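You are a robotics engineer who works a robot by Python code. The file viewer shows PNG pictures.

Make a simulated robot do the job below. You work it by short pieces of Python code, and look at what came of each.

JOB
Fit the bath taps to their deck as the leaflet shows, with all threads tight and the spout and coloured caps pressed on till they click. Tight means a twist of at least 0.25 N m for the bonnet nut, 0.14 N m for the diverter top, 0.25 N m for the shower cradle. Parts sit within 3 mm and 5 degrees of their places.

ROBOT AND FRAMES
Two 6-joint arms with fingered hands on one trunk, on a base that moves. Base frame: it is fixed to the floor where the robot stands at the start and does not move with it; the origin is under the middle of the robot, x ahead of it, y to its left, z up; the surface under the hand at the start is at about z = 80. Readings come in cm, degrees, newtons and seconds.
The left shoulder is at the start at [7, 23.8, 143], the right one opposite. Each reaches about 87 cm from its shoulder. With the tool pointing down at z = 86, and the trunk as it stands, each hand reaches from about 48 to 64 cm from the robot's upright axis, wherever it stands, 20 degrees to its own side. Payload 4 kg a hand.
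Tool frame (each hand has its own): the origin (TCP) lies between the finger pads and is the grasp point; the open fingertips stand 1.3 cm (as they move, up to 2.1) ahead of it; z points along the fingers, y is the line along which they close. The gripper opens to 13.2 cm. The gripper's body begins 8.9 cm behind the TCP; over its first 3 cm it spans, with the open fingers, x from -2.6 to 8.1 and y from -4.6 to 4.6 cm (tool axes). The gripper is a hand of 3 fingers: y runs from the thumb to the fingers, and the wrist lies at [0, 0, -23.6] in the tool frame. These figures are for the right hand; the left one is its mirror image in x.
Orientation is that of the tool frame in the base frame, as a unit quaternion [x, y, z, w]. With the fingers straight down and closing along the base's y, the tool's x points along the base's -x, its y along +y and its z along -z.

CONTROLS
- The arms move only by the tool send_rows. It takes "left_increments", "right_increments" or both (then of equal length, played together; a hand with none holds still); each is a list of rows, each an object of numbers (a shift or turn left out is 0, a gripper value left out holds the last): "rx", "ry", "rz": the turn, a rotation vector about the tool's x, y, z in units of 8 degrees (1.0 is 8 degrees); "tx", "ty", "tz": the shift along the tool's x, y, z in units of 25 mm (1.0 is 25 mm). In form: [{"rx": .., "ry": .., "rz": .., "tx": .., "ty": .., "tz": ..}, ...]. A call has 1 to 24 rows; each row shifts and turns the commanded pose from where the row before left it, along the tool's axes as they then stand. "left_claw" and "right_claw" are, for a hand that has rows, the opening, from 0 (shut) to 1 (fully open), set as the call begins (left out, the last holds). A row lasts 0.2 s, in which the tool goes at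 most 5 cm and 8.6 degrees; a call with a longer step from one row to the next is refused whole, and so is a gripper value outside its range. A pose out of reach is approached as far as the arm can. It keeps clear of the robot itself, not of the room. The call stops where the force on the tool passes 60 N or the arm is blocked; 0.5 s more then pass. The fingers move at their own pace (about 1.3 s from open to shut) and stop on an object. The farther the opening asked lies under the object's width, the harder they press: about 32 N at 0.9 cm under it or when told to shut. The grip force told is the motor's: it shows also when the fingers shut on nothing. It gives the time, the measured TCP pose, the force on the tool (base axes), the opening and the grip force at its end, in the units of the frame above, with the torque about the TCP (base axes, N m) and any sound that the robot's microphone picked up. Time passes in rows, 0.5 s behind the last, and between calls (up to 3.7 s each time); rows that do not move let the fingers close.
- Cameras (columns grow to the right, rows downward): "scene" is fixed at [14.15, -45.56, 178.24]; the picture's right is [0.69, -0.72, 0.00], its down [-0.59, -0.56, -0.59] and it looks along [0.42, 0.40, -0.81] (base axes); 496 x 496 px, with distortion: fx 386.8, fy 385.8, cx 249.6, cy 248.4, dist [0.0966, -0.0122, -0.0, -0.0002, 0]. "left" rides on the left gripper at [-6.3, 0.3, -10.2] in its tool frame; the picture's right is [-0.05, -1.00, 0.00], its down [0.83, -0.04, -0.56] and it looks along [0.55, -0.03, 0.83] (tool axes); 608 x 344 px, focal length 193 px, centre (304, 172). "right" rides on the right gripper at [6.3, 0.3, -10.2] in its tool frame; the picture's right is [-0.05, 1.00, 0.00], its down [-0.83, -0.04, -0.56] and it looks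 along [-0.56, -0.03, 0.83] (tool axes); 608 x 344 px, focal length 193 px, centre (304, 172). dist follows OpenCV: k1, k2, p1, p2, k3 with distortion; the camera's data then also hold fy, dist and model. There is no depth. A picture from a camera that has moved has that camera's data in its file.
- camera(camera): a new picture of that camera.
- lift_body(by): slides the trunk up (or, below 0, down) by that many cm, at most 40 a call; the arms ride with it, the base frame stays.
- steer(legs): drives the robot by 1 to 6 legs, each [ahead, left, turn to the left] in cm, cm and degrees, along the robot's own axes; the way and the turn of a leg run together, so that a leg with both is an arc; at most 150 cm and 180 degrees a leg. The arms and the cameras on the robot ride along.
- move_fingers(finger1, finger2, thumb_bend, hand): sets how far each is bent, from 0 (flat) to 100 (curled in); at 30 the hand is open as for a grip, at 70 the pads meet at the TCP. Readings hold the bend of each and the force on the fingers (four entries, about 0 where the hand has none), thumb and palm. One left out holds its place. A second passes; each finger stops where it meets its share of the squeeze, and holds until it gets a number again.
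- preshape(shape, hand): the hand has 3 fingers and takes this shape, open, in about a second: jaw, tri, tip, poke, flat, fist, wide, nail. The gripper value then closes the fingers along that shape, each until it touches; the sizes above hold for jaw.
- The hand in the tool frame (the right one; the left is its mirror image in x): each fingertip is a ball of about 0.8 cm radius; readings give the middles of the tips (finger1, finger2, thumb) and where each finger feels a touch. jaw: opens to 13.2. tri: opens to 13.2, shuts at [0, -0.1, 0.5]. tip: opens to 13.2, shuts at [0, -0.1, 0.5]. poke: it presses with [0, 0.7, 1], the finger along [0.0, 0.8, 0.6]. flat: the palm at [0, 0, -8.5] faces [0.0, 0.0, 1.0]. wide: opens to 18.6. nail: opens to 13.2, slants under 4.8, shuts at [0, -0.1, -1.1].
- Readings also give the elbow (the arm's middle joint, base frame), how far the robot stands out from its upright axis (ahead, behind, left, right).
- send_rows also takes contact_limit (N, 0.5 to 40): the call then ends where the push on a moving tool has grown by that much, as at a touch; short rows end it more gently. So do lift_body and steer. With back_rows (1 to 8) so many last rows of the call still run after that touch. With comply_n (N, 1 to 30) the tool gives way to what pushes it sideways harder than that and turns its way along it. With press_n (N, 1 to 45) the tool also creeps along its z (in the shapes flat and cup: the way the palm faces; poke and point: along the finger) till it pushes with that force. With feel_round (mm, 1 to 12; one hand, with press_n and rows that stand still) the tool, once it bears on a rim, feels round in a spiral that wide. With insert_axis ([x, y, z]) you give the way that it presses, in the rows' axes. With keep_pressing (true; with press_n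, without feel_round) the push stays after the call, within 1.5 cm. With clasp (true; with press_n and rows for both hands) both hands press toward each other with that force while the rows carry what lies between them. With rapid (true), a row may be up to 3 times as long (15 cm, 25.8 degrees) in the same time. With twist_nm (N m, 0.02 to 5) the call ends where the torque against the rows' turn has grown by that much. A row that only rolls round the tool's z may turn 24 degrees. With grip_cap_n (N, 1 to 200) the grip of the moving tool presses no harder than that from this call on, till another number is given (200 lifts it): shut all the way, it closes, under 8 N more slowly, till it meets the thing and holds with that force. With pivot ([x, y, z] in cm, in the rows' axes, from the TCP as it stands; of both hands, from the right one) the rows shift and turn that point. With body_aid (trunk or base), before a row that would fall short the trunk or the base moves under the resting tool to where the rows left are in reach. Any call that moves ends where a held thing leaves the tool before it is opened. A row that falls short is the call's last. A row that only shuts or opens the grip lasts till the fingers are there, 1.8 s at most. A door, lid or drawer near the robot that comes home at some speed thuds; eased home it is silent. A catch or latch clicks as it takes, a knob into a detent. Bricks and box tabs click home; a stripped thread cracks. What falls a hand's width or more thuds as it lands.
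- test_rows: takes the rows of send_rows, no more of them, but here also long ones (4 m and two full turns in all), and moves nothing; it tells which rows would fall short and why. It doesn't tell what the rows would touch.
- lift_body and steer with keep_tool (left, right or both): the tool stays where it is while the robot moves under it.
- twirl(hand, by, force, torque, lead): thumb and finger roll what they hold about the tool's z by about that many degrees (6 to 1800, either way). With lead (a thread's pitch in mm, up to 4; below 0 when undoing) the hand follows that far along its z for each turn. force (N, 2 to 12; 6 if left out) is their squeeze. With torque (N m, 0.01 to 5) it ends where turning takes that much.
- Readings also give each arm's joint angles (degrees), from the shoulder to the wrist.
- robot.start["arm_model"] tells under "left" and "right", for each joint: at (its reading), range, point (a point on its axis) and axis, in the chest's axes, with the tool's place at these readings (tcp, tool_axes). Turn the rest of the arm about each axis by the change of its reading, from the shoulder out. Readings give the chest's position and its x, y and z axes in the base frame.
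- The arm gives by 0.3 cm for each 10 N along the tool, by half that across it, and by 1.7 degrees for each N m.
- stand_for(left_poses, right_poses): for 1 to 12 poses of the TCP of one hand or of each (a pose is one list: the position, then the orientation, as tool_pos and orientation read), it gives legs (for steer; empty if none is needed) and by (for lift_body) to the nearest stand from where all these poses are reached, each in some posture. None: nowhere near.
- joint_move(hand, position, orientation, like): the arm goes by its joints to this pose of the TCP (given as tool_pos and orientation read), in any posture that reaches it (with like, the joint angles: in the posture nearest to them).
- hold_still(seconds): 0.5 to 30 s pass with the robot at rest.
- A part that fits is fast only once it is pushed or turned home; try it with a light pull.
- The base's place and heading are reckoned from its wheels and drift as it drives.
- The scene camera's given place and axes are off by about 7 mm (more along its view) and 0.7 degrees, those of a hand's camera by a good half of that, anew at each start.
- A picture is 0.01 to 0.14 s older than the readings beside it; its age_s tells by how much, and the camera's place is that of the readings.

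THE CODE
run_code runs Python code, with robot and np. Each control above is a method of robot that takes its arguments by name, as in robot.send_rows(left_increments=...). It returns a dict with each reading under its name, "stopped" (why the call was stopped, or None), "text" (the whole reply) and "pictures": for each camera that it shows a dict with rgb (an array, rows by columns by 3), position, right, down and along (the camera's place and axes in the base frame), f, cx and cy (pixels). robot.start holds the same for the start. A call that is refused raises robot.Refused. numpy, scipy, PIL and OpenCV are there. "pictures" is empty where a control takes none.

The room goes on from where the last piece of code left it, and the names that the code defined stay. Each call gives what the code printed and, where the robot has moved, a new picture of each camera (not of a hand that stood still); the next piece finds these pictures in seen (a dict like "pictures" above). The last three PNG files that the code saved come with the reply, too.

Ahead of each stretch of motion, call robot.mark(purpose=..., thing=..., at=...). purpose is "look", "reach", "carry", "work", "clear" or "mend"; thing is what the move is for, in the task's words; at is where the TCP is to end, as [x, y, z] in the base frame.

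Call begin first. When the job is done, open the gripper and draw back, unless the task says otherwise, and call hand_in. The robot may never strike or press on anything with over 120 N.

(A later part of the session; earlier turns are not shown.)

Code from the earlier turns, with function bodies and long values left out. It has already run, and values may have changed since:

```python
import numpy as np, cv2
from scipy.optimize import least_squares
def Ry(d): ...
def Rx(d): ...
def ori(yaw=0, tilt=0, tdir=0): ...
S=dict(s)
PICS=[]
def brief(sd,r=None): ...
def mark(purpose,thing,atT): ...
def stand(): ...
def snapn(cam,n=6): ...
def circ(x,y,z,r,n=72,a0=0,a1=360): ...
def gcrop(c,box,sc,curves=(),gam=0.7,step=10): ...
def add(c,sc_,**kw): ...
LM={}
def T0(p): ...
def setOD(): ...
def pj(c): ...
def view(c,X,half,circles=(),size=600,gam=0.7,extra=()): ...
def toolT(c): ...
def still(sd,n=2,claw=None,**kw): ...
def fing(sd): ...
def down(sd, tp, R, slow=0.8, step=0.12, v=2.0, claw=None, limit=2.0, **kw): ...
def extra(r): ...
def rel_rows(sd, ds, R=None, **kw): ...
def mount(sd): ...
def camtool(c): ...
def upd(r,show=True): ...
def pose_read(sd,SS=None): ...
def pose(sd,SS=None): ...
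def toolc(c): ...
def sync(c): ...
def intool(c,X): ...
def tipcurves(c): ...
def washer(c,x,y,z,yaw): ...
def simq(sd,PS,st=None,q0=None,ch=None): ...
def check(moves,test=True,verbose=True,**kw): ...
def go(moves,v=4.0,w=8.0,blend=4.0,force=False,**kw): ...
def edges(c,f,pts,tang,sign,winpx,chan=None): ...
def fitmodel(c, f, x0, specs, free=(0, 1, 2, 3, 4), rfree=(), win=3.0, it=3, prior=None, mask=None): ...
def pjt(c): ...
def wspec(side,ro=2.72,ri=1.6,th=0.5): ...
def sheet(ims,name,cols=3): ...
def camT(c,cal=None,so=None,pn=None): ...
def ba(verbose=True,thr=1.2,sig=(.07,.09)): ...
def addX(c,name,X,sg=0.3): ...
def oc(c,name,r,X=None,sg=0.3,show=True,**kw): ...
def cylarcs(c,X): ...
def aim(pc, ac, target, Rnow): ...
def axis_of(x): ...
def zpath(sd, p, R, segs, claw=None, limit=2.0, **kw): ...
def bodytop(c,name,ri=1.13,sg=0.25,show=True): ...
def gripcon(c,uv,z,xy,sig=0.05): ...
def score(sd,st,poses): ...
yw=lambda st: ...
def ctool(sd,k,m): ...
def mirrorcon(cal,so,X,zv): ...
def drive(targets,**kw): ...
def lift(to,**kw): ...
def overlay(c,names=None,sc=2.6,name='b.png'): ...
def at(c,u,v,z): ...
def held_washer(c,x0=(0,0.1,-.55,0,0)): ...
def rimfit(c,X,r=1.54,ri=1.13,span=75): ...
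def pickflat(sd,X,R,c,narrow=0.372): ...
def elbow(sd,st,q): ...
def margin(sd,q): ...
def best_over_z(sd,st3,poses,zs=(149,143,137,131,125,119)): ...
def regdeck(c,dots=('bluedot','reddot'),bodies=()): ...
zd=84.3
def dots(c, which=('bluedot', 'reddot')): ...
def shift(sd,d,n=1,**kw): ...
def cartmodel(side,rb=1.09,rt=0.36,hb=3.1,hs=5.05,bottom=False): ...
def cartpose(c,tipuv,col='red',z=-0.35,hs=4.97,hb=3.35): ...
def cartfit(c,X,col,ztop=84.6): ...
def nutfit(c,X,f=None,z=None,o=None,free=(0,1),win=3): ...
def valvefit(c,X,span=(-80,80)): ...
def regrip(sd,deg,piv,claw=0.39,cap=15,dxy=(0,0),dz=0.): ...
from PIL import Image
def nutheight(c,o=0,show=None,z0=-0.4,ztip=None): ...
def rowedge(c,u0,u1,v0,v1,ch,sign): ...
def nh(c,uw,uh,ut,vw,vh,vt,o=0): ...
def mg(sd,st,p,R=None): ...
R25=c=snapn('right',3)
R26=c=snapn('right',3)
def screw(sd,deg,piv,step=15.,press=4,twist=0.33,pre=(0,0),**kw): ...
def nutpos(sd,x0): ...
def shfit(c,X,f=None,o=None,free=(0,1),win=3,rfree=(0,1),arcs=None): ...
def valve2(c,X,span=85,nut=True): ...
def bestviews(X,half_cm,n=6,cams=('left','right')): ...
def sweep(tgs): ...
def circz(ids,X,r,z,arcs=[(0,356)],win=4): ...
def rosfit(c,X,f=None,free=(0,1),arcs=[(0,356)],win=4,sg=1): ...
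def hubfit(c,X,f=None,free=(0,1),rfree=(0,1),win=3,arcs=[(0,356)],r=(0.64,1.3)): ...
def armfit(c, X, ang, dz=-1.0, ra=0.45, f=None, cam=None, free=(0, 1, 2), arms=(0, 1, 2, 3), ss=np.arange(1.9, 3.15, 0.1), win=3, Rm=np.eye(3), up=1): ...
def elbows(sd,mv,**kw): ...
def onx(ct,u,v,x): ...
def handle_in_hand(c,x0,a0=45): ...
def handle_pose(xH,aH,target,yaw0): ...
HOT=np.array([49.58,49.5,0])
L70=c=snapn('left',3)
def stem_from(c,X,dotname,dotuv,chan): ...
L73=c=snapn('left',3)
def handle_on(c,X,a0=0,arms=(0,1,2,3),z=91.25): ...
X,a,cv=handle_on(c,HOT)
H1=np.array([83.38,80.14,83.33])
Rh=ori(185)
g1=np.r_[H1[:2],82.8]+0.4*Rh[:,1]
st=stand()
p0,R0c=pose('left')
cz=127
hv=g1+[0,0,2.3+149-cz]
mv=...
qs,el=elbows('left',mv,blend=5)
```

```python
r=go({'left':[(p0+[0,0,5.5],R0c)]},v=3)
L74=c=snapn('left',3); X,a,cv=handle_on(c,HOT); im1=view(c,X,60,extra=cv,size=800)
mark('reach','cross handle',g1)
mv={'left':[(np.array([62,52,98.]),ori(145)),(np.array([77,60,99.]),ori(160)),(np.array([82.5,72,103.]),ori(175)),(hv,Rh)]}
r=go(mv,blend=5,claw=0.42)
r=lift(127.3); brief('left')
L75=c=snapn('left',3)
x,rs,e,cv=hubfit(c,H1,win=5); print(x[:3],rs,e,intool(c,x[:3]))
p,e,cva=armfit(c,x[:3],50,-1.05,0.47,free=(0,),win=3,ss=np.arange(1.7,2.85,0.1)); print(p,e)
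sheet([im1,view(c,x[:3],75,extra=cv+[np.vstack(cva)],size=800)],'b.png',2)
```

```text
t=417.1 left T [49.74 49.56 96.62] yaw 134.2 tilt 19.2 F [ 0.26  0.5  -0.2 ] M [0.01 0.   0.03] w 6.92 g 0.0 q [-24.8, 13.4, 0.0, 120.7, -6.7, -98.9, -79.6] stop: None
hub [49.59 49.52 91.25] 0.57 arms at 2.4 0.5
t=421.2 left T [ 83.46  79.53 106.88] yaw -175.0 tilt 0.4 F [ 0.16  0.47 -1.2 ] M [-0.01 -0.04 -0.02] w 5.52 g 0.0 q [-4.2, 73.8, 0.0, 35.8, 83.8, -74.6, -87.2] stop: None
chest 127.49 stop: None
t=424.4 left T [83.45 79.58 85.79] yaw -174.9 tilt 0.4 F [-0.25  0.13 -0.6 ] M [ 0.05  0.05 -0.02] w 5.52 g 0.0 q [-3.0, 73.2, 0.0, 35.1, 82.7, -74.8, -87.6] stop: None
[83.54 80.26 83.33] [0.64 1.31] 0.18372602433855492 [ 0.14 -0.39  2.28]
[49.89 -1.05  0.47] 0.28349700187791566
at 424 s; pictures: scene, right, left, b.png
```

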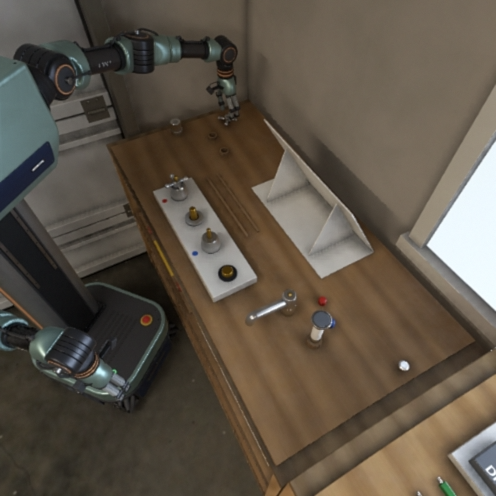

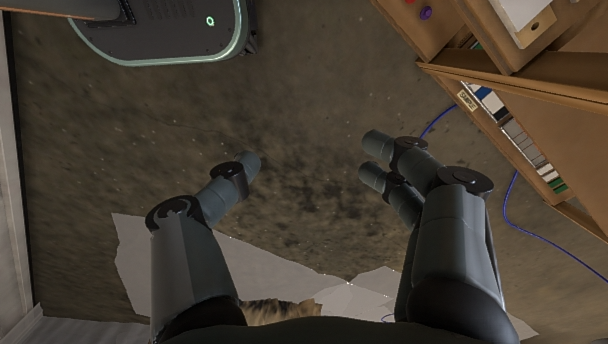

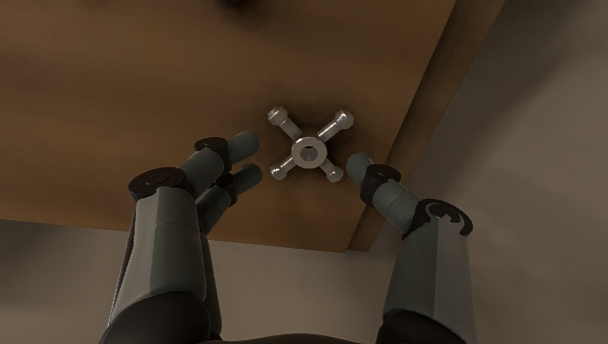

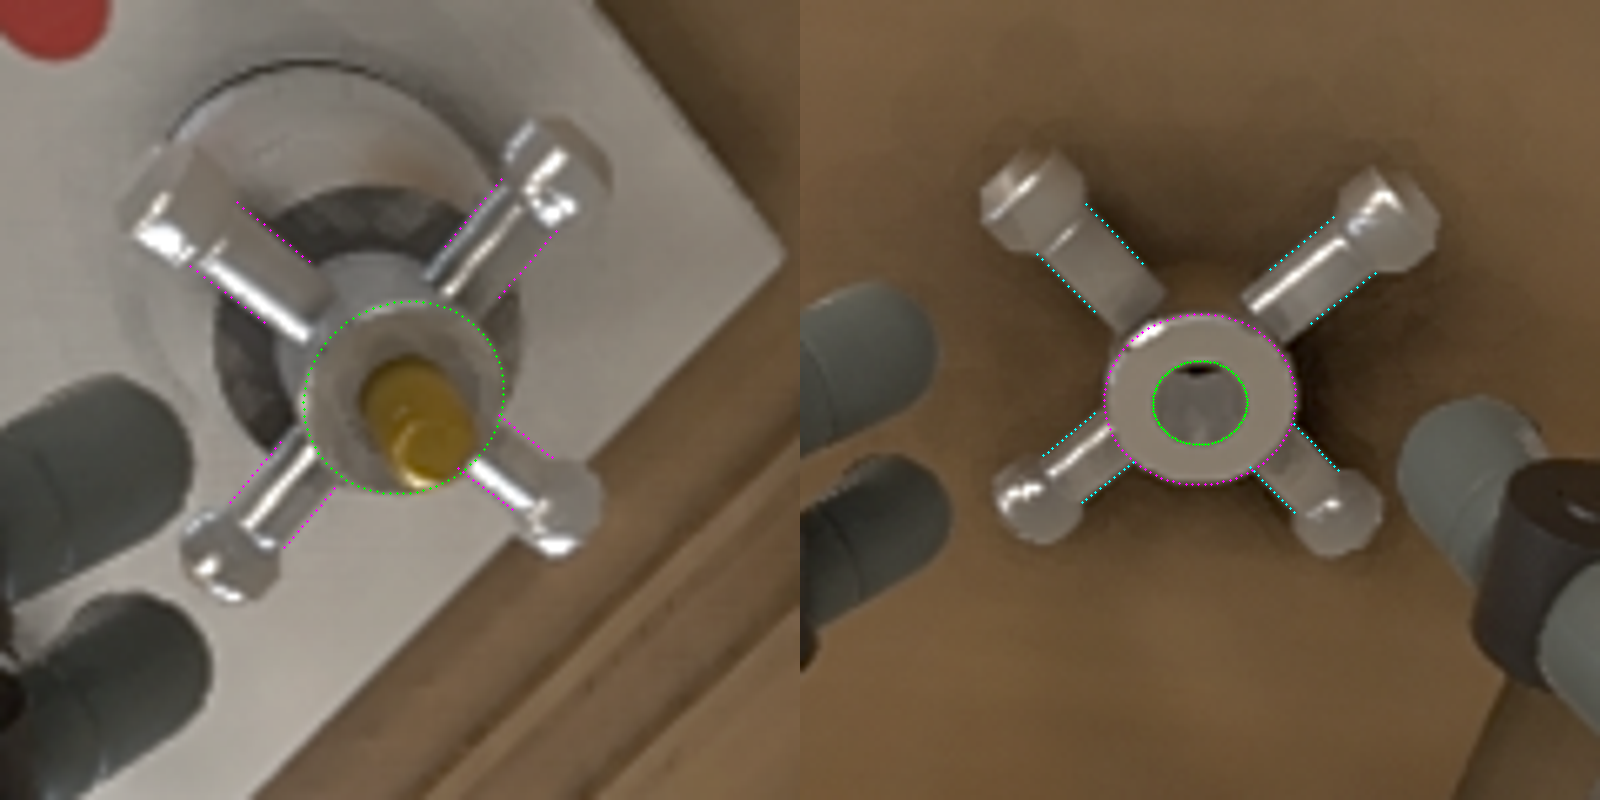

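```python
sync(c); X=x[:3].copy(); Rh=ori(184.9); tp=np.r_[X[:2],82.7]+0.45*Rh[:,1]
r=go({'left':[(tp,Rh)]},v=1.0,contact_limit=3)
r=still('left',7,claw=0,grip_cap_n=10); fing('left')
L76=c=snapn('left',3)
xH,aH,cv=handle_in_hand(c,np.array([-0.1,-0.3,-1.2,-18,0]),45)
Image.fromarray(gcrop(c,(230,90,400,240),6,cv)).save('b.png')
```

```text
t=426.0 left T [83.58 79.4  82.76] yaw -175.0 tilt 0.4 F [0.48 0.15 0.5 ] M [ 0.02 -0.   -0.03] w 5.52 g 0.0 q [10.1, 67.3, 0.0, 25.4, 71.0, -74.4, -93.4] stop: None
t=428.5 left T [83.58 79.42 82.72] yaw -175.1 tilt 0.3 F [ 0.35 -0.1   0.  ] M [-0.05  0.04  0.  ] w 2.96 g 9.9 q [10.0, 67.3, 0.0, 25.4, 71.0, -74.4, -93.3] stop: None
  > left_touch: [[-1.57, 1.81, 0.31], [1.54, 2.0, 0.26], [0.1, -1.69, 0.3]]
  tips [[-1.17, 2.06, 0.52], [1.16, 2.1, 0.4], [-0.03, -2.24, 0.35]] ff [5.8, 5.5, 0.1, 0.1, 7.6, 0.1] bend [63.0, 62.0, 61.0]
hub [ 0.   -0.42 -0.74 -3.16  1.49] 0.22 arms [46.89 -1.05  0.47] 0.29
at 429 s; pictures: scene, left, b.png
```

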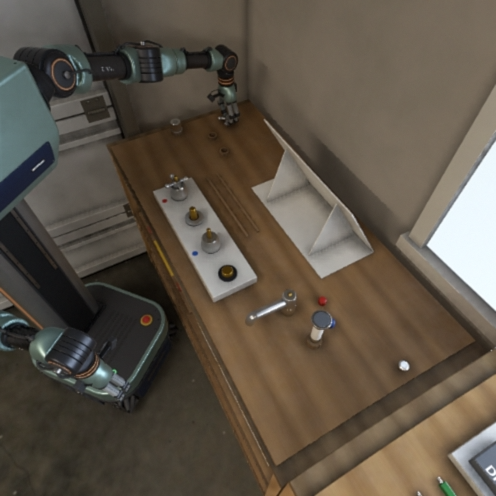

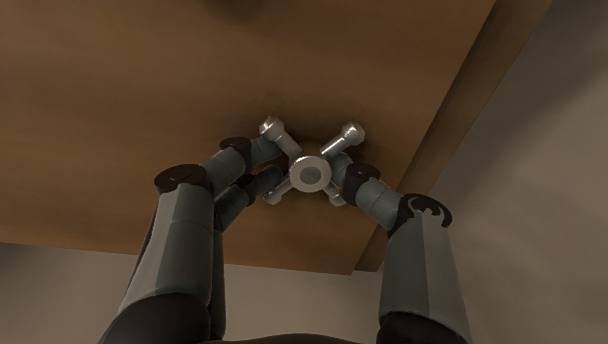

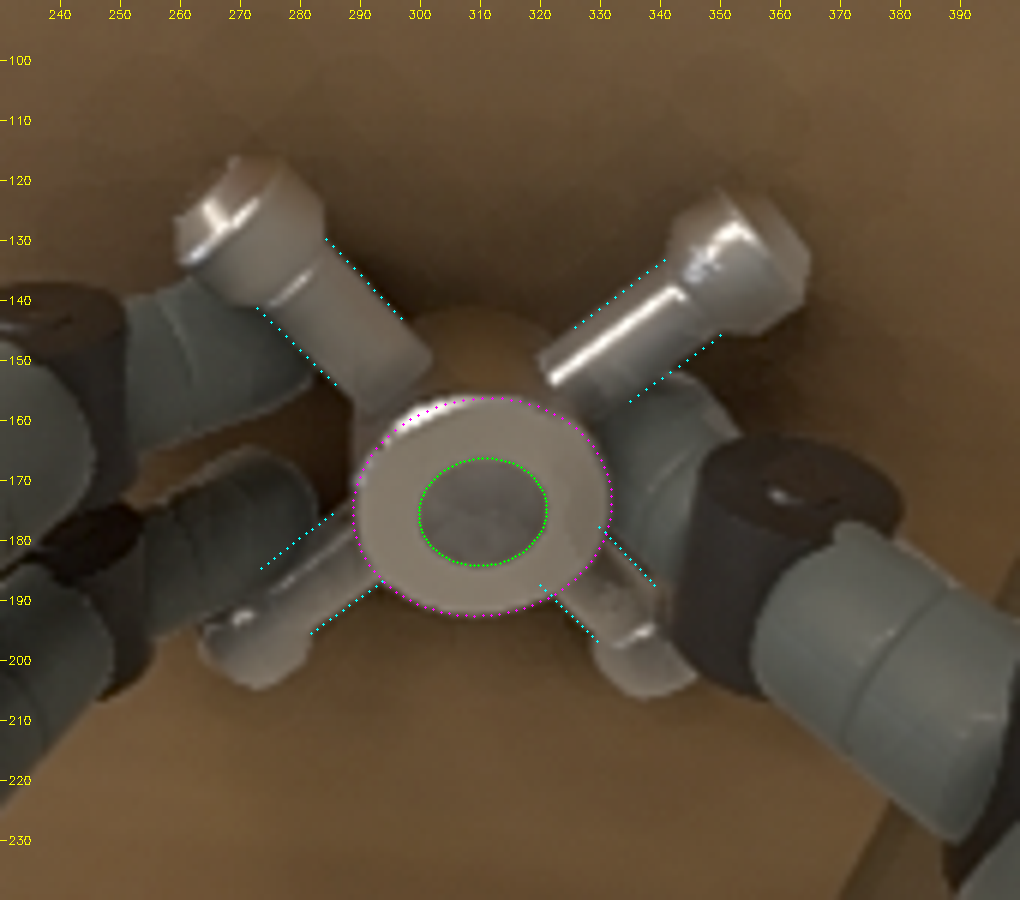

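```python
COLD=np.array([49.40,25.45,0])
mark('carry','cross handle',COLD+[0,0,90.7])
r=lift(149); brief('left'); fing('left')
L77=c=snapn('left',3)
xH,aH,cv=handle_in_hand(c,xH,aH)
Image.fromarray(gcrop(c,(230,90,400,240),6,cv)).save('b.png')
tp,Rp=handle_pose(xH,aH,COLD+[0,0,93.3],225); print(tp)
mv={'left':[(np.array([82,70,102.]),ori(190)),(np.array([74,57,99.]),ori(200)),(np.array([56,34,97.5]),Rp),(tp+[0.3,0.3,2.0],Rp),(tp,Rp)]}
print(check(mv,blend=4))
```

```text
chest 148.65 stop: None
  > left_touch: [[-1.08, 1.47, 0.14], [1.21, 1.75, 0.09], [0.18, -1.31, 0.11]]
t=431.8 left T [ 83.61  79.53 104.02] yaw -175.1 tilt 0.3 F [ 0.63 -0.   -1.4 ] M [0.   0.   0.01] w 2.41 g 10.4 q [7.3, 68.3, 0.0, 27.6, 73.3, -74.4, -92.1] stop: None
  tips [[-1.26, 1.65, 0.37], [1.17, 1.73, 0.39], [0.03, -1.85, 0.22]] ff [3.5, 3.5, 0.1, 0.0, 6.1, 0.0] bend [65.0, 64.0, 63.0]
hub [-0.34 -0.1  -1.23  8.67 41.72] 0.51 arms [45.05 -1.05  0.47] 1.23
[49.21 24.87 94.26]
left 19 rows, ik 0.01 dq 11 end [  1.  16.   0.  83.  59. -74.  -1.] min [-10.  16.   0.  28.  59. -79. -92.] max [  7.  68.   0.  87.  77. -71.   1.] elbow l 61.0 76.0 z 118.0
True
at 432 s; pictures: scene, right, left, b.png
```

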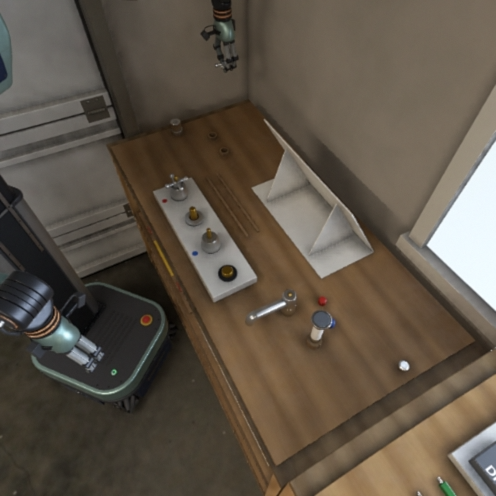

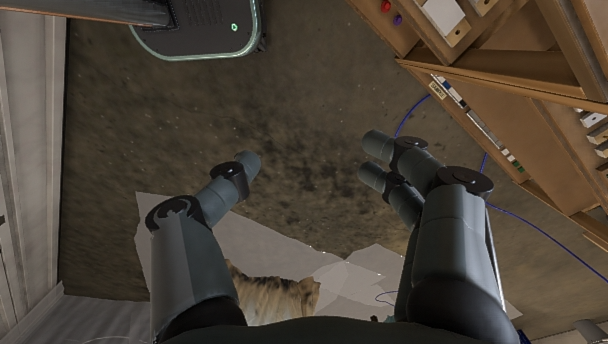

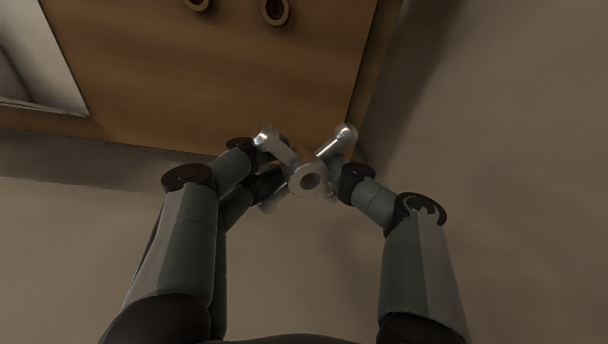

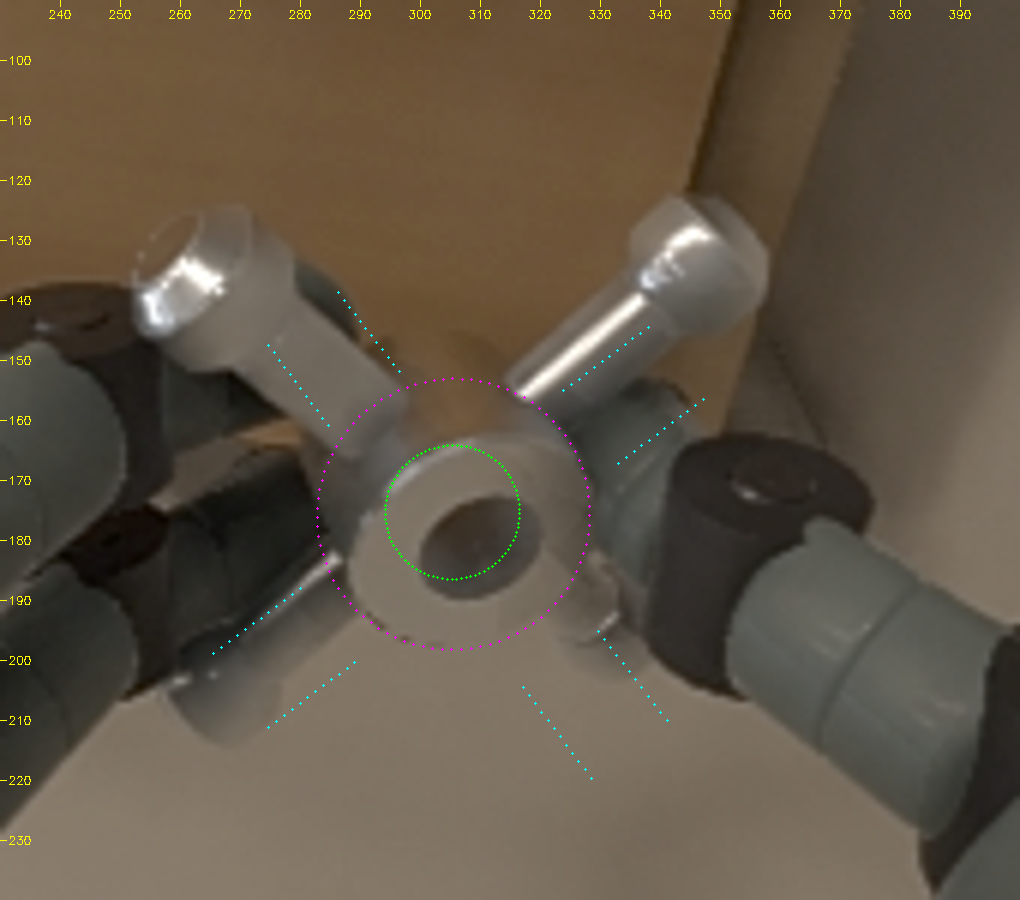

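```python
xH,aH,cv=handle_in_hand(c,np.array([0.0,-0.35,-1.3,-19,-4]),46)
xH,aH,cv=handle_in_hand(c,xH,aH)
Image.fromarray(gcrop(c,(230,90,400,240),6,cv)).save('b.png')
tp,Rp=handle_pose(xH,aH,COLD+[0,0,93.3],225); print(tp)
mv={'left':[(np.array([82,70,102.]),ori(190)),(np.array([74,57,99.]),ori(200)),(np.array([56,34,98.]),Rp),(tp+[0.2,0.2,3.0],Rp),(tp,Rp)]}
print(check(mv,blend=4))
```

```text
hub [  0.14  -0.4   -1.14 -19.38  -2.25] 0.16 arms [47.33 -1.05  0.47] 0.69
hub [  0.15  -0.4   -1.13 -19.44  -2.15] 0.16 arms [47.36 -1.05  0.47] 0.7
[49.33 25.37 94.17]
left 19 rows, ik 0.38 dq 11 end [  24.   -4.    0.   63.   -2. -107.   11.] min [ -10.   -4.    0.   28.   -2. -115.  -92.] max [ 24.  68.   0.  86.  76. -71.  11.] elbow l 45.0 76.0 z 120.0
False
at 432 s; pictures: b.png
```

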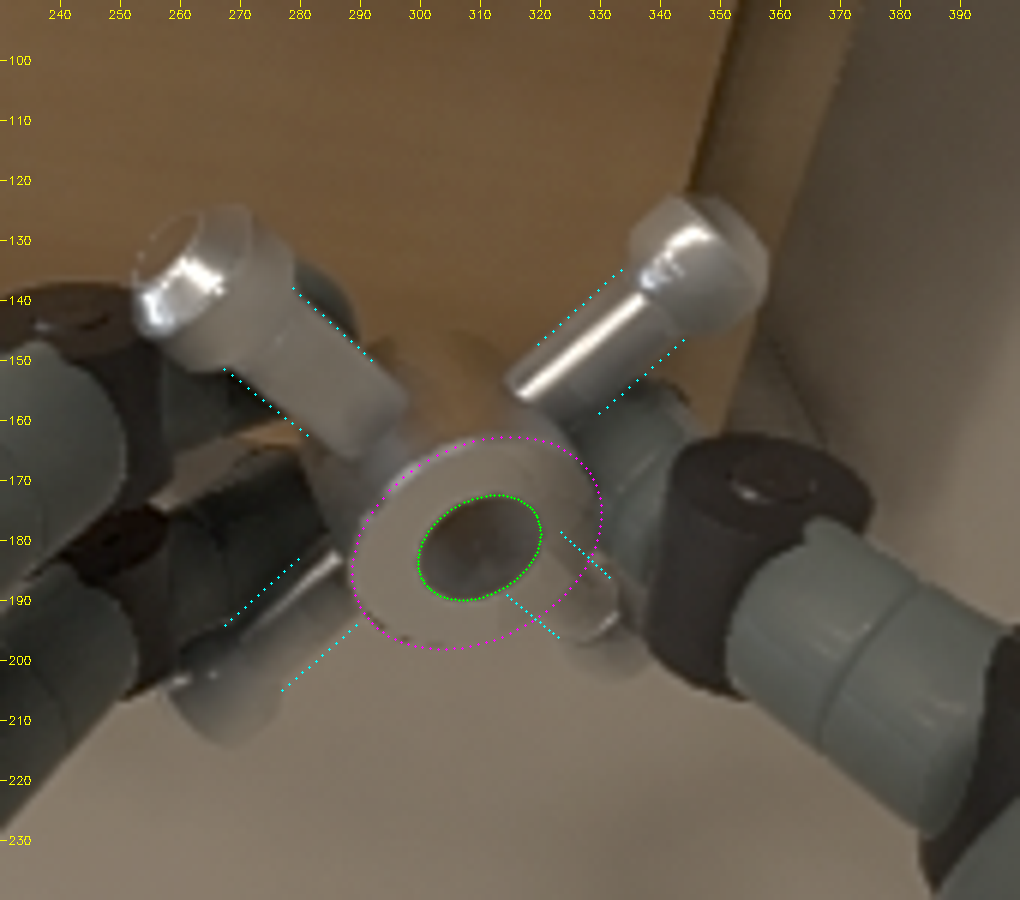

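```python
tp,Rp=handle_pose(xH,aH,COLD+[0,0,93.3],315); print(tp)
mv={'left':[(np.array([82,70,102.]),ori(200)),(np.array([74,57,99.]),ori(235)),(np.array([56,34,98.]),handle_pose(xH,aH,COLD,315)[1]),(tp+[0.2,0.2,3.0],Rp),(tp,Rp)]}
print(check(mv,blend=4)); print(mg('left',stand(),tp-[0,0,3],Rp))
```

```text
[49.48 25.38 94.17]
left 22 rows, ik 0.01 dq 15 end [  8.   7.   0.  85.  26. -92.  99.] min [-10.   7.   0.  28.  26. -97. -92.] max [  8.  68.   0.  92.  76. -71. 102.] elbow l 55.0 76.0 z 118.0
True
(np.float64(15.566578235511287), array([  8.39,   6.57,   0.  ,  79.18,  26.05, -87.48,  96.85]))
at 432 s; pictures: scene
```

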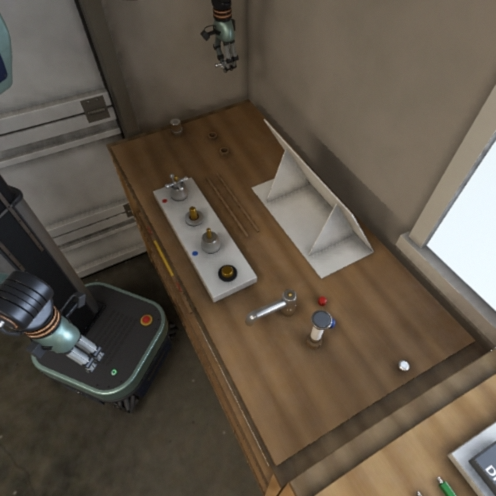

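```python
mv={'left':[(np.array([81,69,101.5]),ori(200)),(np.array([70,56,98.5]),ori(240)),(np.array([54,34,98.]),Rp),(tp+[0.2,0.2,3.0],Rp),(tp,Rp)]}
print(check(mv,blend=4))
r=go(mv,blend=4); fing('left')
L78=c=snapn('left',3)
xH,aH,cv=handle_in_hand(c,xH,aH)
Image.fromarray(gcrop(c,(170,50,400,240),6,cv+[pj(c)(circ(COLD[0],COLD[1],89.2,2.17,60)),pj(c)(circ(COLD[0],COLD[1],84.3,2.76,60))])).save('b.png')
```

```text
left 22 rows, ik 0.01 dq 15 end [  8.   7.   0.  85.  26. -92.  99.] min [-18.   7.   0.  28.  26. -97. -92.] max [  8.  69.   0.  95.  79. -68. 103.] elbow l 55.0 78.0 z 118.0
True
t=437.1 left T [49.55 25.57 94.25] yaw -42.6 tilt 19.3 F [ 0.22  0.28 -0.7 ] M [-0.01  0.02 -0.01] w 2.33 g 9.3 q [7.3, 7.4, 0.0, 86.7, 26.7, -93.0, 99.5] stop: None
  > left_touch: [[-1.11, 1.4, 0.08], [1.23, 1.7, 0.22], [0.1, -1.29, 0.11]]
  tips [[-1.25, 1.6, 0.39], [1.17, 1.73, 0.39], [0.03, -1.85, 0.22]] ff [4.0, 4.6, 0.1, 0.0, 7.0, 0.0] bend [65.0, 64.0, 63.0]
hub [  0.25  -0.41  -1.06 -20.04  -2.71] 0.24 arms [44.82 -1.05  0.47] 1.29
at 437 s; pictures: scene, left, b.png
```

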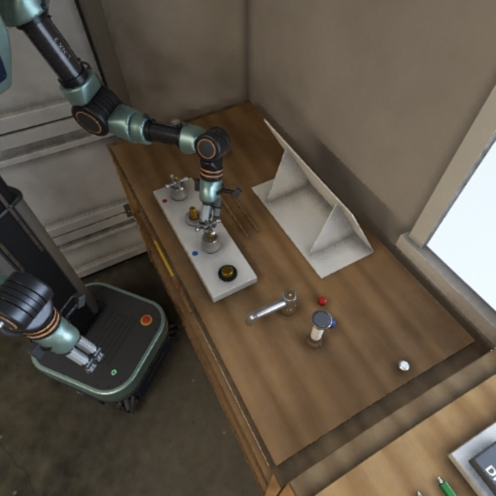

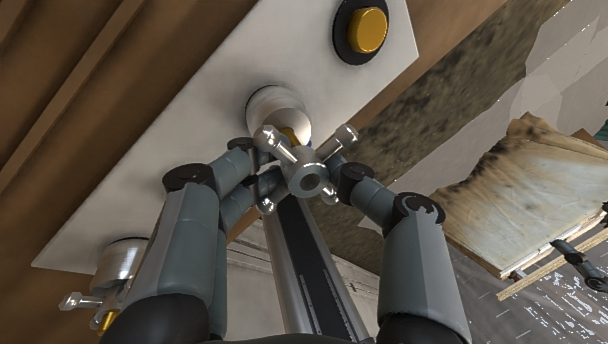

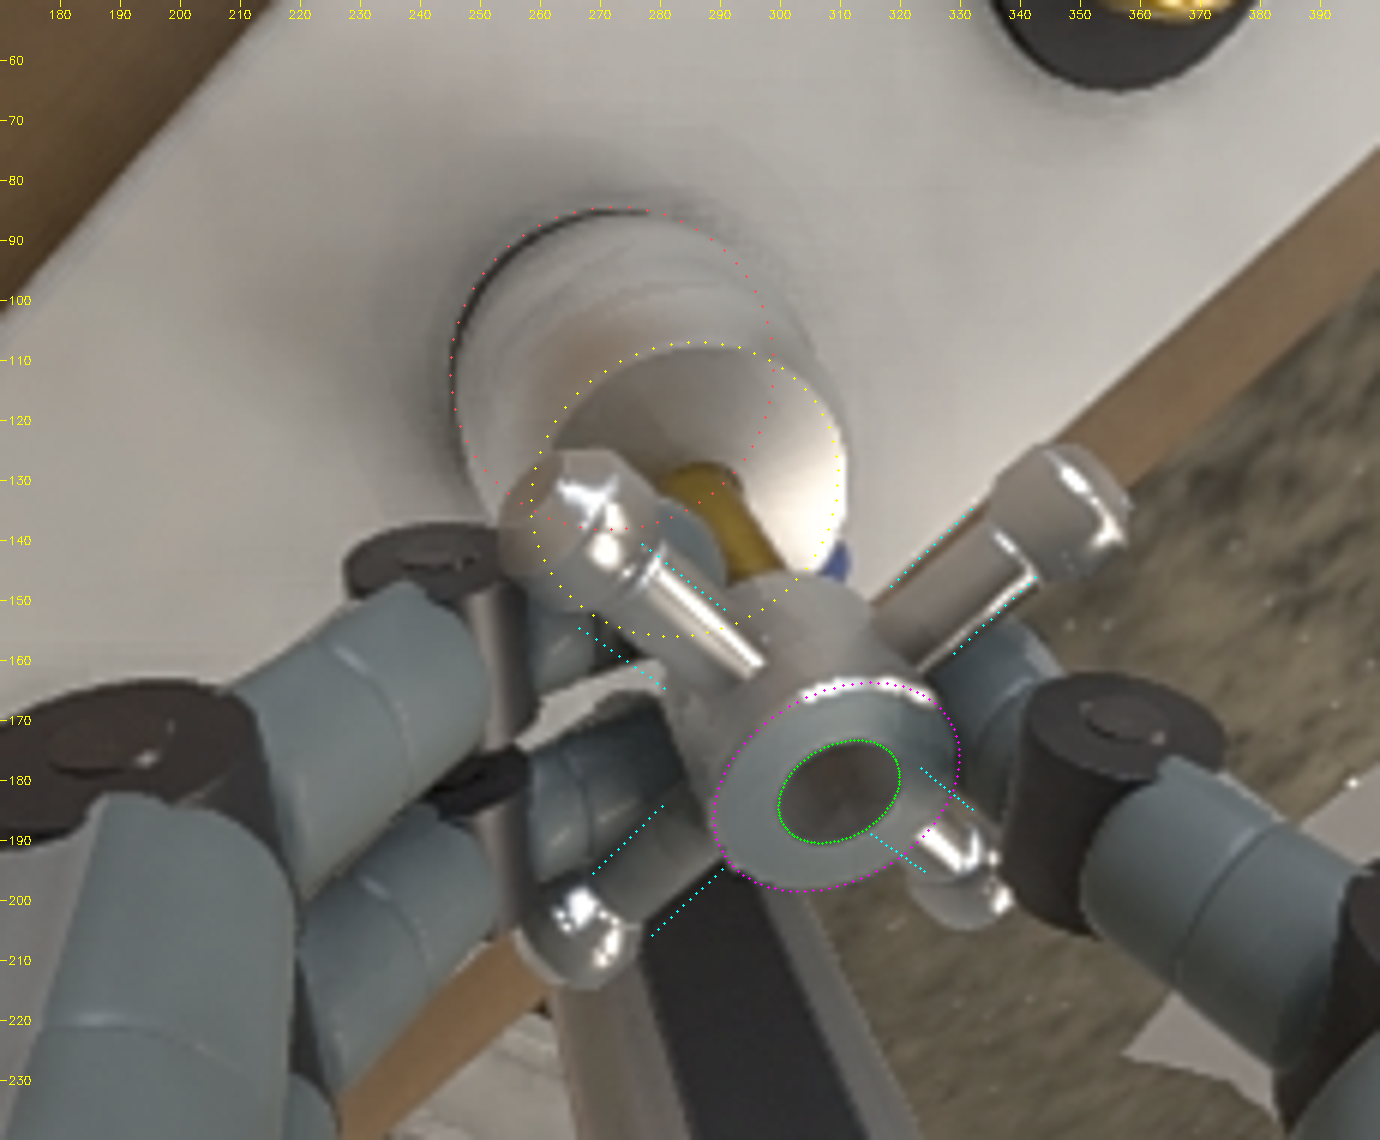

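```python
def handle6(c,xH,aH,knobs,sk=3.42):
    # knobs: {arm index: (u,v)}
    f=pjt(c); x,rs,e,cv=fitmodel(c,f,xH,[(0.635,0,[(0,356)],0),(1.285,0,[(0,356)],0)],free=(0,1,2,3,4),win=2.5)
    t=np.radians(np.arange(0,360,30.)); ring=lambda xx,r,dz,t: xx[:3]+np.c_[r*np.cos(t),r*np.sin(t),np.full(len(t),dz)]@(Rx(xx[3])@Ry(xx[4])).T
    U=[f(ring(x,r,0,t)) for r in (0.635,1.285)]
    def res(q):
        out=[(f(ring(q,r,0,t))-u).ravel()/0.35/2.5 for r,u in zip((0.635,1.285),U)]
        for k,uv in knobs.items(): out.append((f(ring(q,sk,1.05,np.radians([q[5]+90*k])))[0]-np.array(uv))/0.5)
        return np.concatenate(out)
    o=least_squares(res,np.r_[x,aH]); q=o.x; print('pose',q.round(2),'knob res',(o.fun[48:]*0.5).round(1))
    return q[:5],q[5],[f(ring(q,r,dz,np.radians(np.arange(0,360,6.)))) for r,dz in ((0.635,0),(1.285,0),(1.3,2.08))]+[f(ring(q,sk,1.05,np.radians(q[5]+90*np.arange(4))))]
f=pjt(c); Rm=Rx(xH[3])@Ry(xH[4])
for k in range(4): print(k,f(xH[:3]+Rm@np.array([3.42*np.cos(np.radians(aH+90*k)),3.42*np.sin(np.radians(aH+90*k)),1.05])))
xH6,aH6,cv=handle6(c,xH,aH,{1:(266,138.3),2:(346.6,135.4),0:(266.6,205.3)})
print('check on the first handle:'); handle6(L70,np.array([-0.13,-0.34,-1.2,-19.1,0]),44.5,{1:(262.4,135.6),2:(344.0,128.6),0:(268.5,205.3)})
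a=cylarcs(c,COLD)+180
xw,rs,e,cvw=fitmodel(c,pj(c),[COLD[0],COLD[1],zd,0,0],[(2.76,0.1,[(a-45,a+45)],1)],free=(0,1),win=2.5); print('by washer',xw[:3],round(e,2))
xs,rs,e,cvs=fitmodel(c,pj(c),[COLD[0],COLD[1],89.2,0,0],[(2.17,0,[(a-130,a+40)],0),(0.63,0,[(a-80,a+10)],0)],free=(0,1),win=2.5); print('shroud top',xs[:3],e)
xu,rs,e,cvu=fitmodel(c,pj(c),[49.27,14.42,zd,0,0],[(2.75,0.25,[(0,356)],1)],free=(0,1),win=2.5); print('stud washer',xu[:3]+[0.11,11.0,0],e)
p,R=toolc(c); print(p)
for xx in (xH,xH6):
    ac=Rx(xx[3])@Ry(xx[4])@np.array([0,0,1.]); print('hub foot',p+R@(xx[:3]+2.08*ac),'axis',R@ac)
Image.fromarray(gcrop(c,(235,75,370,225),7,cv+cvw+cvs)).save('b.png')
```

```text
0 [[267.46 206.7 ]]
1 [[263.21 141.16]]
2 [[345.   133.21]]
3 [[332.59 193.54]]
pose [  0.29  -0.41  -1.   -18.8   -2.09  47.65] knob res [-0.   0.4  0.   0.1 -0.4  0. ]
check on the first handle:
pose [ -0.01  -0.37  -1.01 -18.14   1.48  44.23] knob res [-0.5  0.3  0.2  0.2 -0.4 -0.1]
by washer [49.41 25.46 84.3 ] 0.09
shroud top [49.27 25.39 89.2 ] 0.11861310664227592
stud washer [49.33 25.49 84.3 ] 0.17187513580894082
[49.45 25.59 94.36]
hub foot [49.3  25.71 93.42] axis [ 0.02  0.   -1.  ]
hub foot [49.21 25.7  93.37] axis [-0.01 -0.   -1.  ]
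at 437 s; pictures: b.png
```

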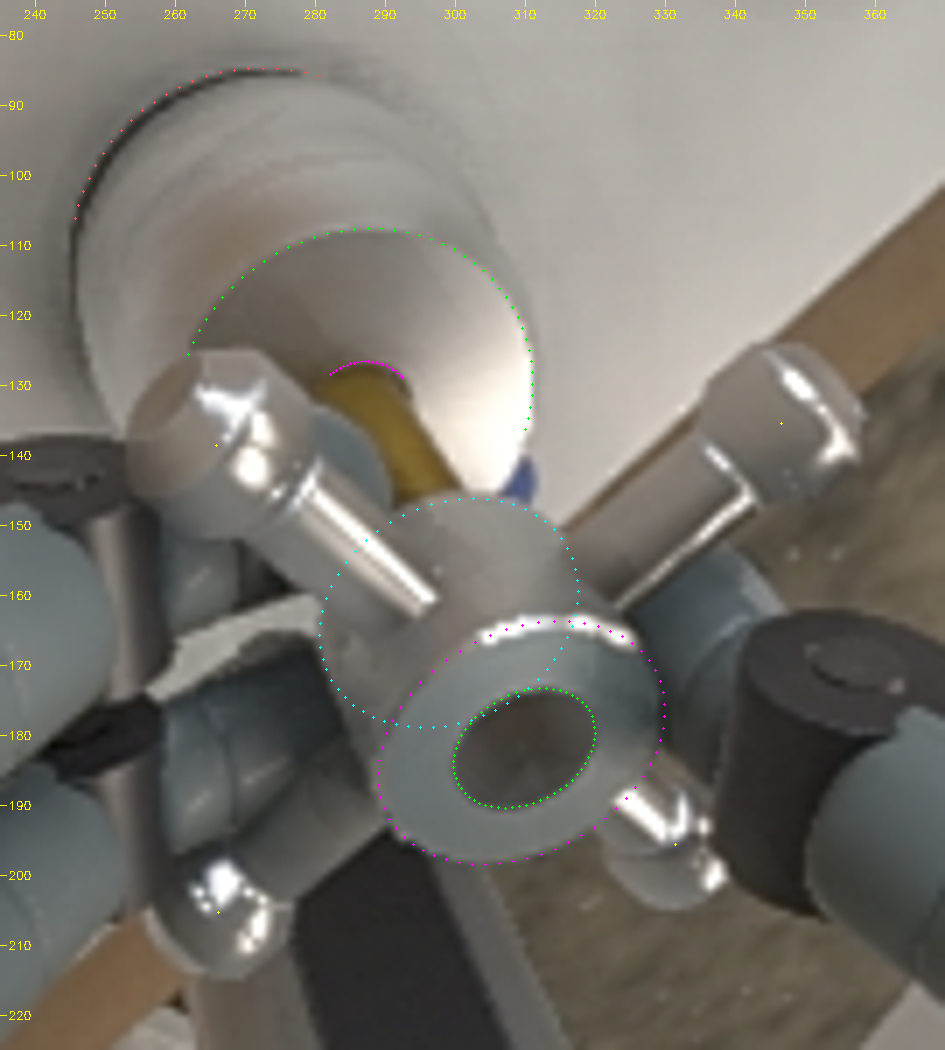

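```python
xHm=0.35*xH+0.65*xH6; sync(c)
tp,Rp=handle_pose(xHm,aH6-0.5,[49.34,25.44,90.45],315); print(tp,pose('left')[0])
r=zpath('left',tp,Rp,[(2.7,0.15),(1.7,0.15),(0.0,0.22)],limit=3.5); fing('left')
L79=c=snapn('left',3)
xH,aH,cv=handle_in_hand(c,xH6,aH6)
p,R=toolc(c); Rm=Rx(xH[3])@Ry(xH[4]); ac=Rm@np.array([0,0,1.]); print('foot',p+R@(xH[:3]+2.08*ac))
for t in S['left_fingertips']: print('tip',p+R@np.array(t))
Image.fromarray(gcrop(c,(190,60,400,240),6,cv)).save('b.png')
```

```text
[49.55 25.32 91.42] [49.45 25.59 94.36]
t=441.1 left T [49.53 25.27 91.39] yaw -42.5 tilt 19.5 F [-2.61  2.2   0.4 ] M [ 0.02 -0.05  0.02] w 2.29 g 9.9 q [8.4, 6.5, 0.0, 79.9, 25.9, -88.2, 97.0] stop: None
  > left_touch: [[-1.06, 1.47, 0.0], [1.1, 1.5, 0.25], [-0.03, -1.3, 0.21]]
  above ref: -0.03 18 rows
  tips [[-1.25, 1.6, 0.39], [1.17, 1.73, 0.39], [0.03, -1.85, 0.22]] ff [4.0, 4.7, 0.1, 0.0, 7.0, 0.0] bend [65.0, 64.0, 63.0]
hub [  0.33  -0.4   -1.02 -21.3   -1.64] 0.27 arms [50.2  -1.05  0.47] 0.66
foot [49.21 25.66 90.33]
tip [51.24 25.6  90.35]
tip [49.57 27.35 90.41]
tip [48.15 24.11 91.7 ]
at 441 s; pictures: scene, left, b.png
```

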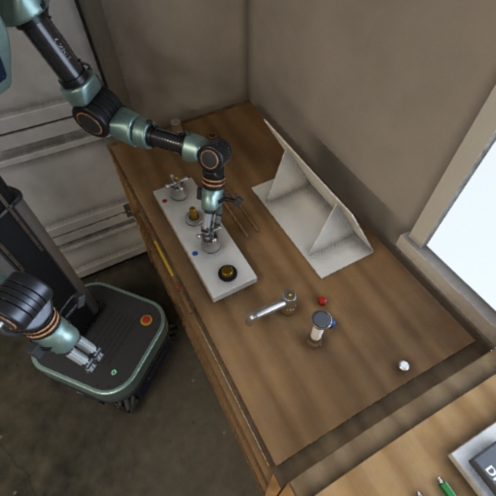

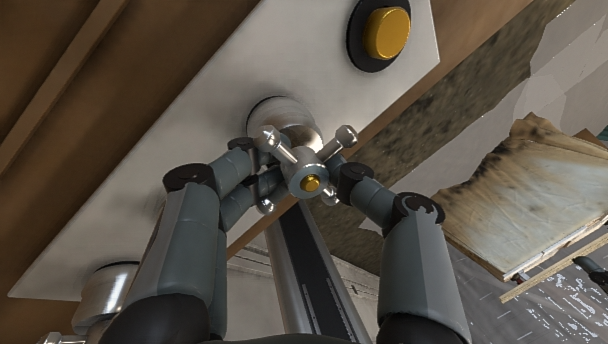

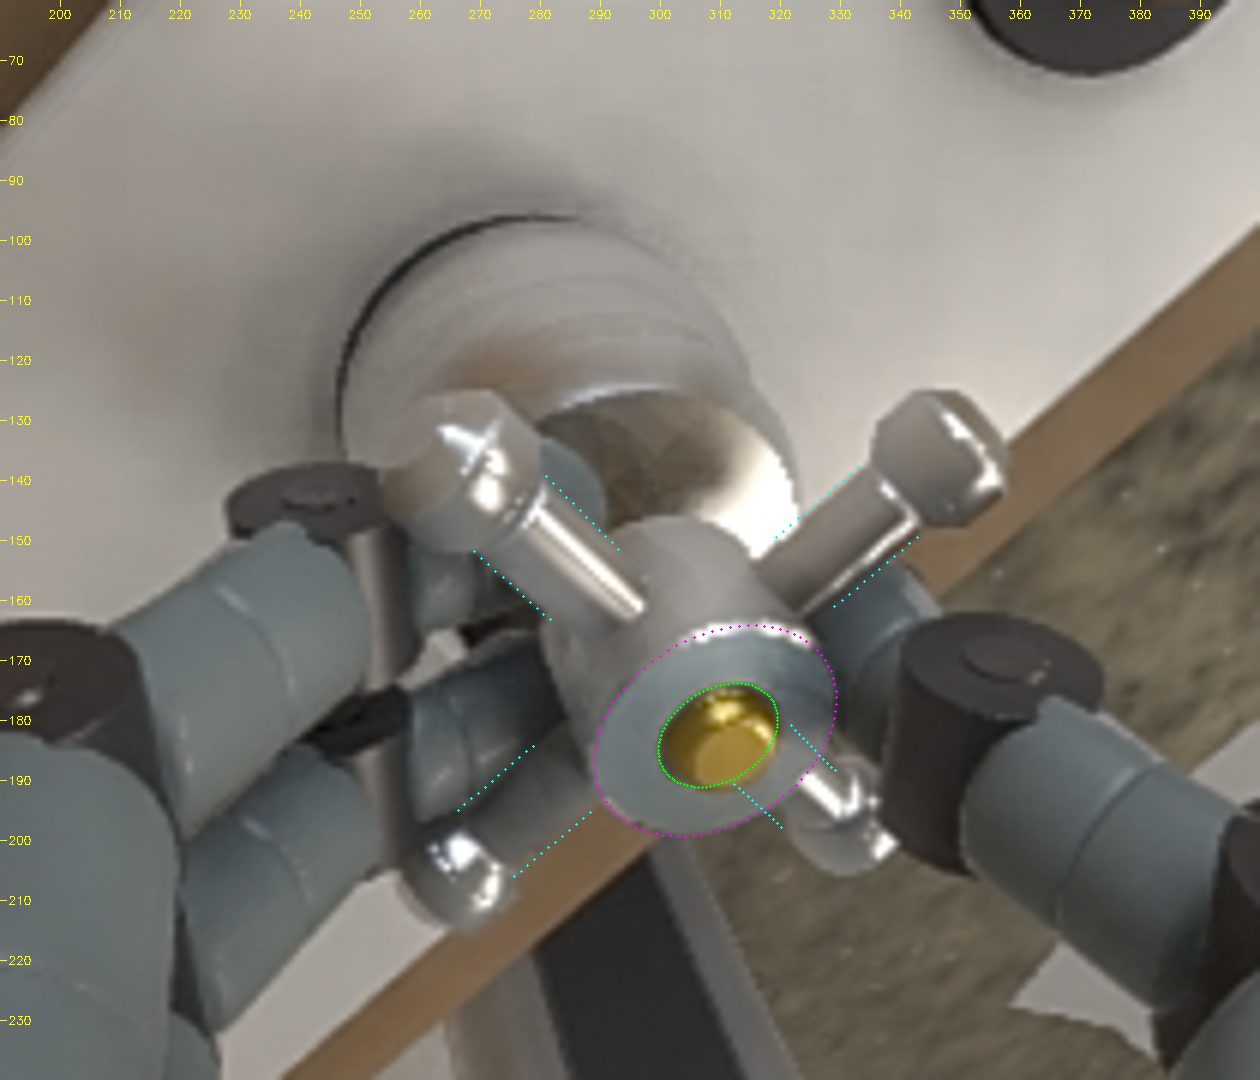

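```python
xH6,aH6,cv=handle6(c,xH,48,{1:(266.6,138.4),2:(346.6,136.2),0:(266.2,205.4)})
Rm=Rx(xH6[3])@Ry(xH6[4]); d=R@Rm@np.array([np.cos(np.radians(aH6)),np.sin(np.radians(aH6)),0]); ang=(np.degrees(np.arctan2(d[1],d[0]))+45)%90-45; print('arm dir',ang)
if abs(ang+0.5)<2.5:
    mark('clear','cross handle',[49.5,25.3,97])
    r=still('left',3,claw=0.52,grip_cap_n=200); fing('left')
    L80=c=snapn('left',3); X,a,cv=handle_on(c,COLD); im1=view(c,X,65,extra=cv,size=800)
    p0,R0c=pose('left'); r=go({'left':[(p0+[0,0,5.5],R0c)]},v=3)
    L81=c=snapn('left',3); X,a,cv=handle_on(c,COLD)
    sheet([im1,view(c,X,55,extra=cv,size=800)],'b.png',2)
```

```text
pose [  0.33  -0.41  -1.   -19.13  -2.03  48.44] knob res [-0.1  0.5 -0.   0.3 -0.6  0.3]
arm dir -1.8620702188186158
t=442.9 left T [49.62 25.16 91.28] yaw -42.6 tilt 19.5 F [-0.76 -0.25  1.2 ] M [ 0.01  0.01 -0.02] w 6.92 g 0.0 q [8.5, 6.6, 0.0, 79.9, 25.9, -88.2, 97.0] stop: None
  tips [[-1.21, 4.33, 0.46], [1.24, 4.23, 0.48], [0.0, -4.28, 0.41]] ff [0.0, 0.1, 0.0, 0.0, 0.1, 0.1] bend [49.0, 49.0, 49.0]
hub [49.17 25.44 91.25] 0.44 arms at -3.1 0.45
t=443.9 left T [49.45 25.24 96.85] yaw -42.5 tilt 19.3 F [ 0.82 -0.58  0.7 ] M [-0.02  0.02  0.02] w 6.91 g 0.1 q [7.9, 7.6, 0.0, 90.4, 27.1, -97.2, 101.5] stop: None
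hub [49.35 25.55 91.25] 0.36 arms at -2.5 0.4
at 444 s; pictures: scene, left, b.png
```

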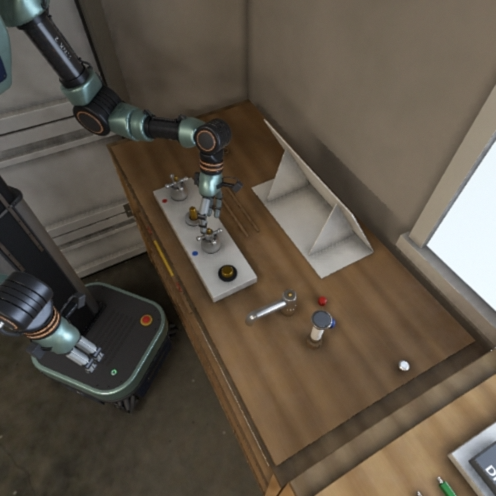

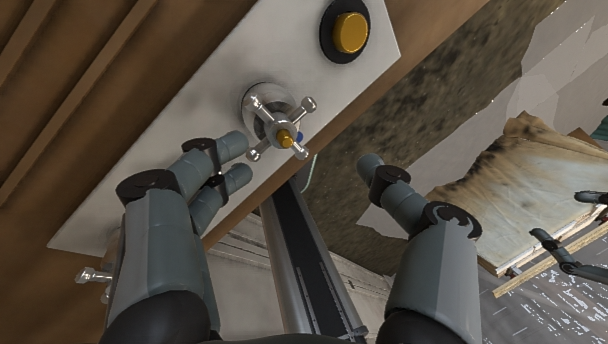

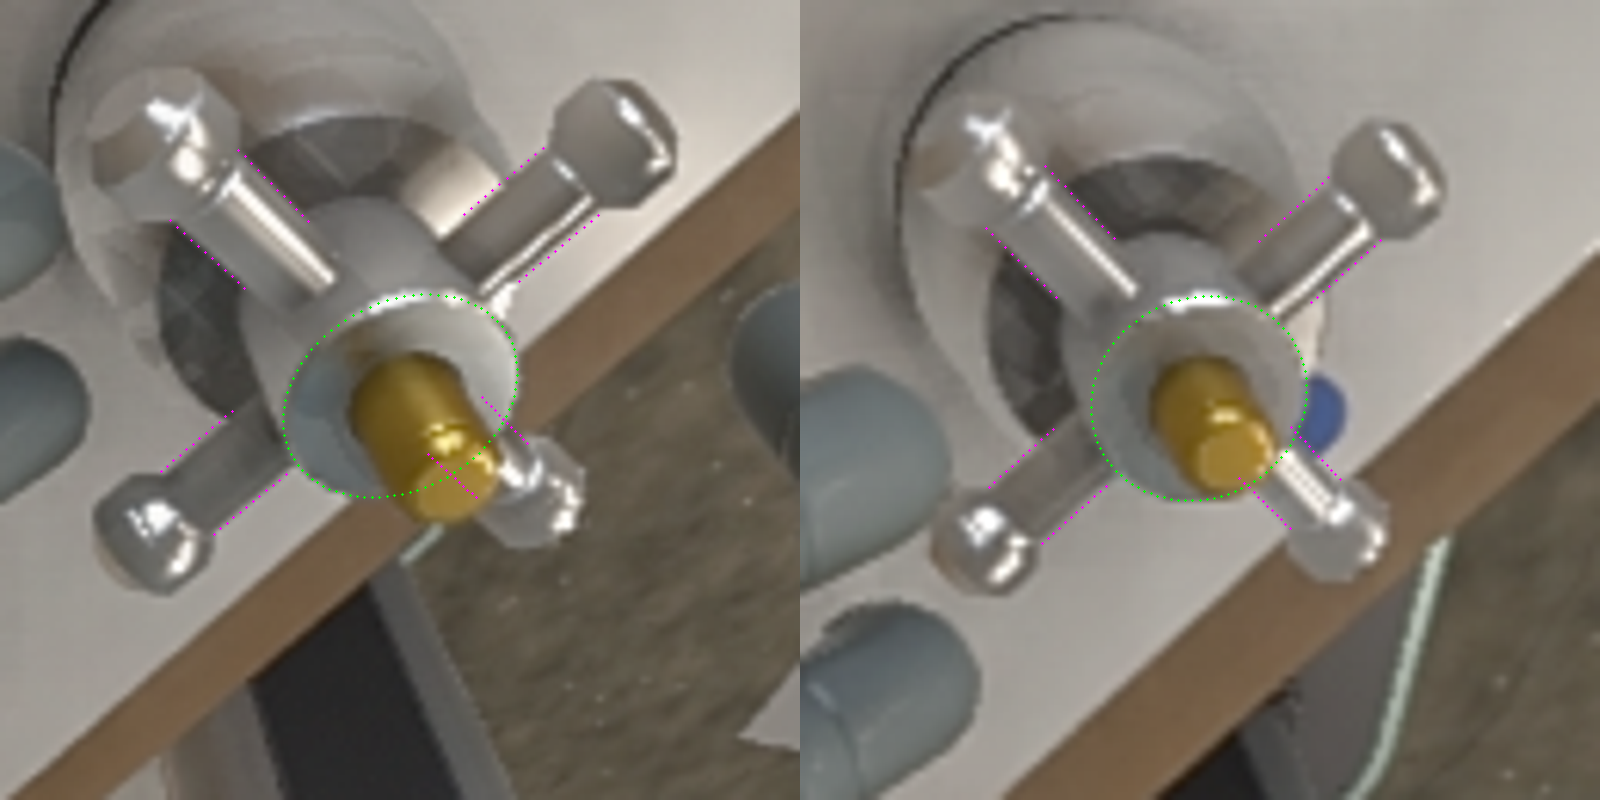

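```python
byid={p['id']:p for p in PICS}
CR=np.array([63.1,83.8,83.4]); bv=bestviews(CR,3); print([(round(a),i) for a,z,i in bv][:14])
ims=[view(byid[i],CR,int(np.clip(193*4.5/z,18,80)),size=450) for a,z,i in bv[:8]]
sheet(ims,'b.png',4)
ims=[view(p,LM[n]-[0,0,.5],34,size=450) for p in (R25,R26) for n in ('redcap','bluecap')]
sheet(ims,'c.png',4)
```

```text
[(10, 10), (11, 9), (17, 7), (22, 61), (22, 60), (28, 68), (29, 59), (29, 62), (32, 73), (32, 74), (33, 72), (33, 67), (46, 58), (55, 52)]
at 444 s; pictures: b.png, c.png
```

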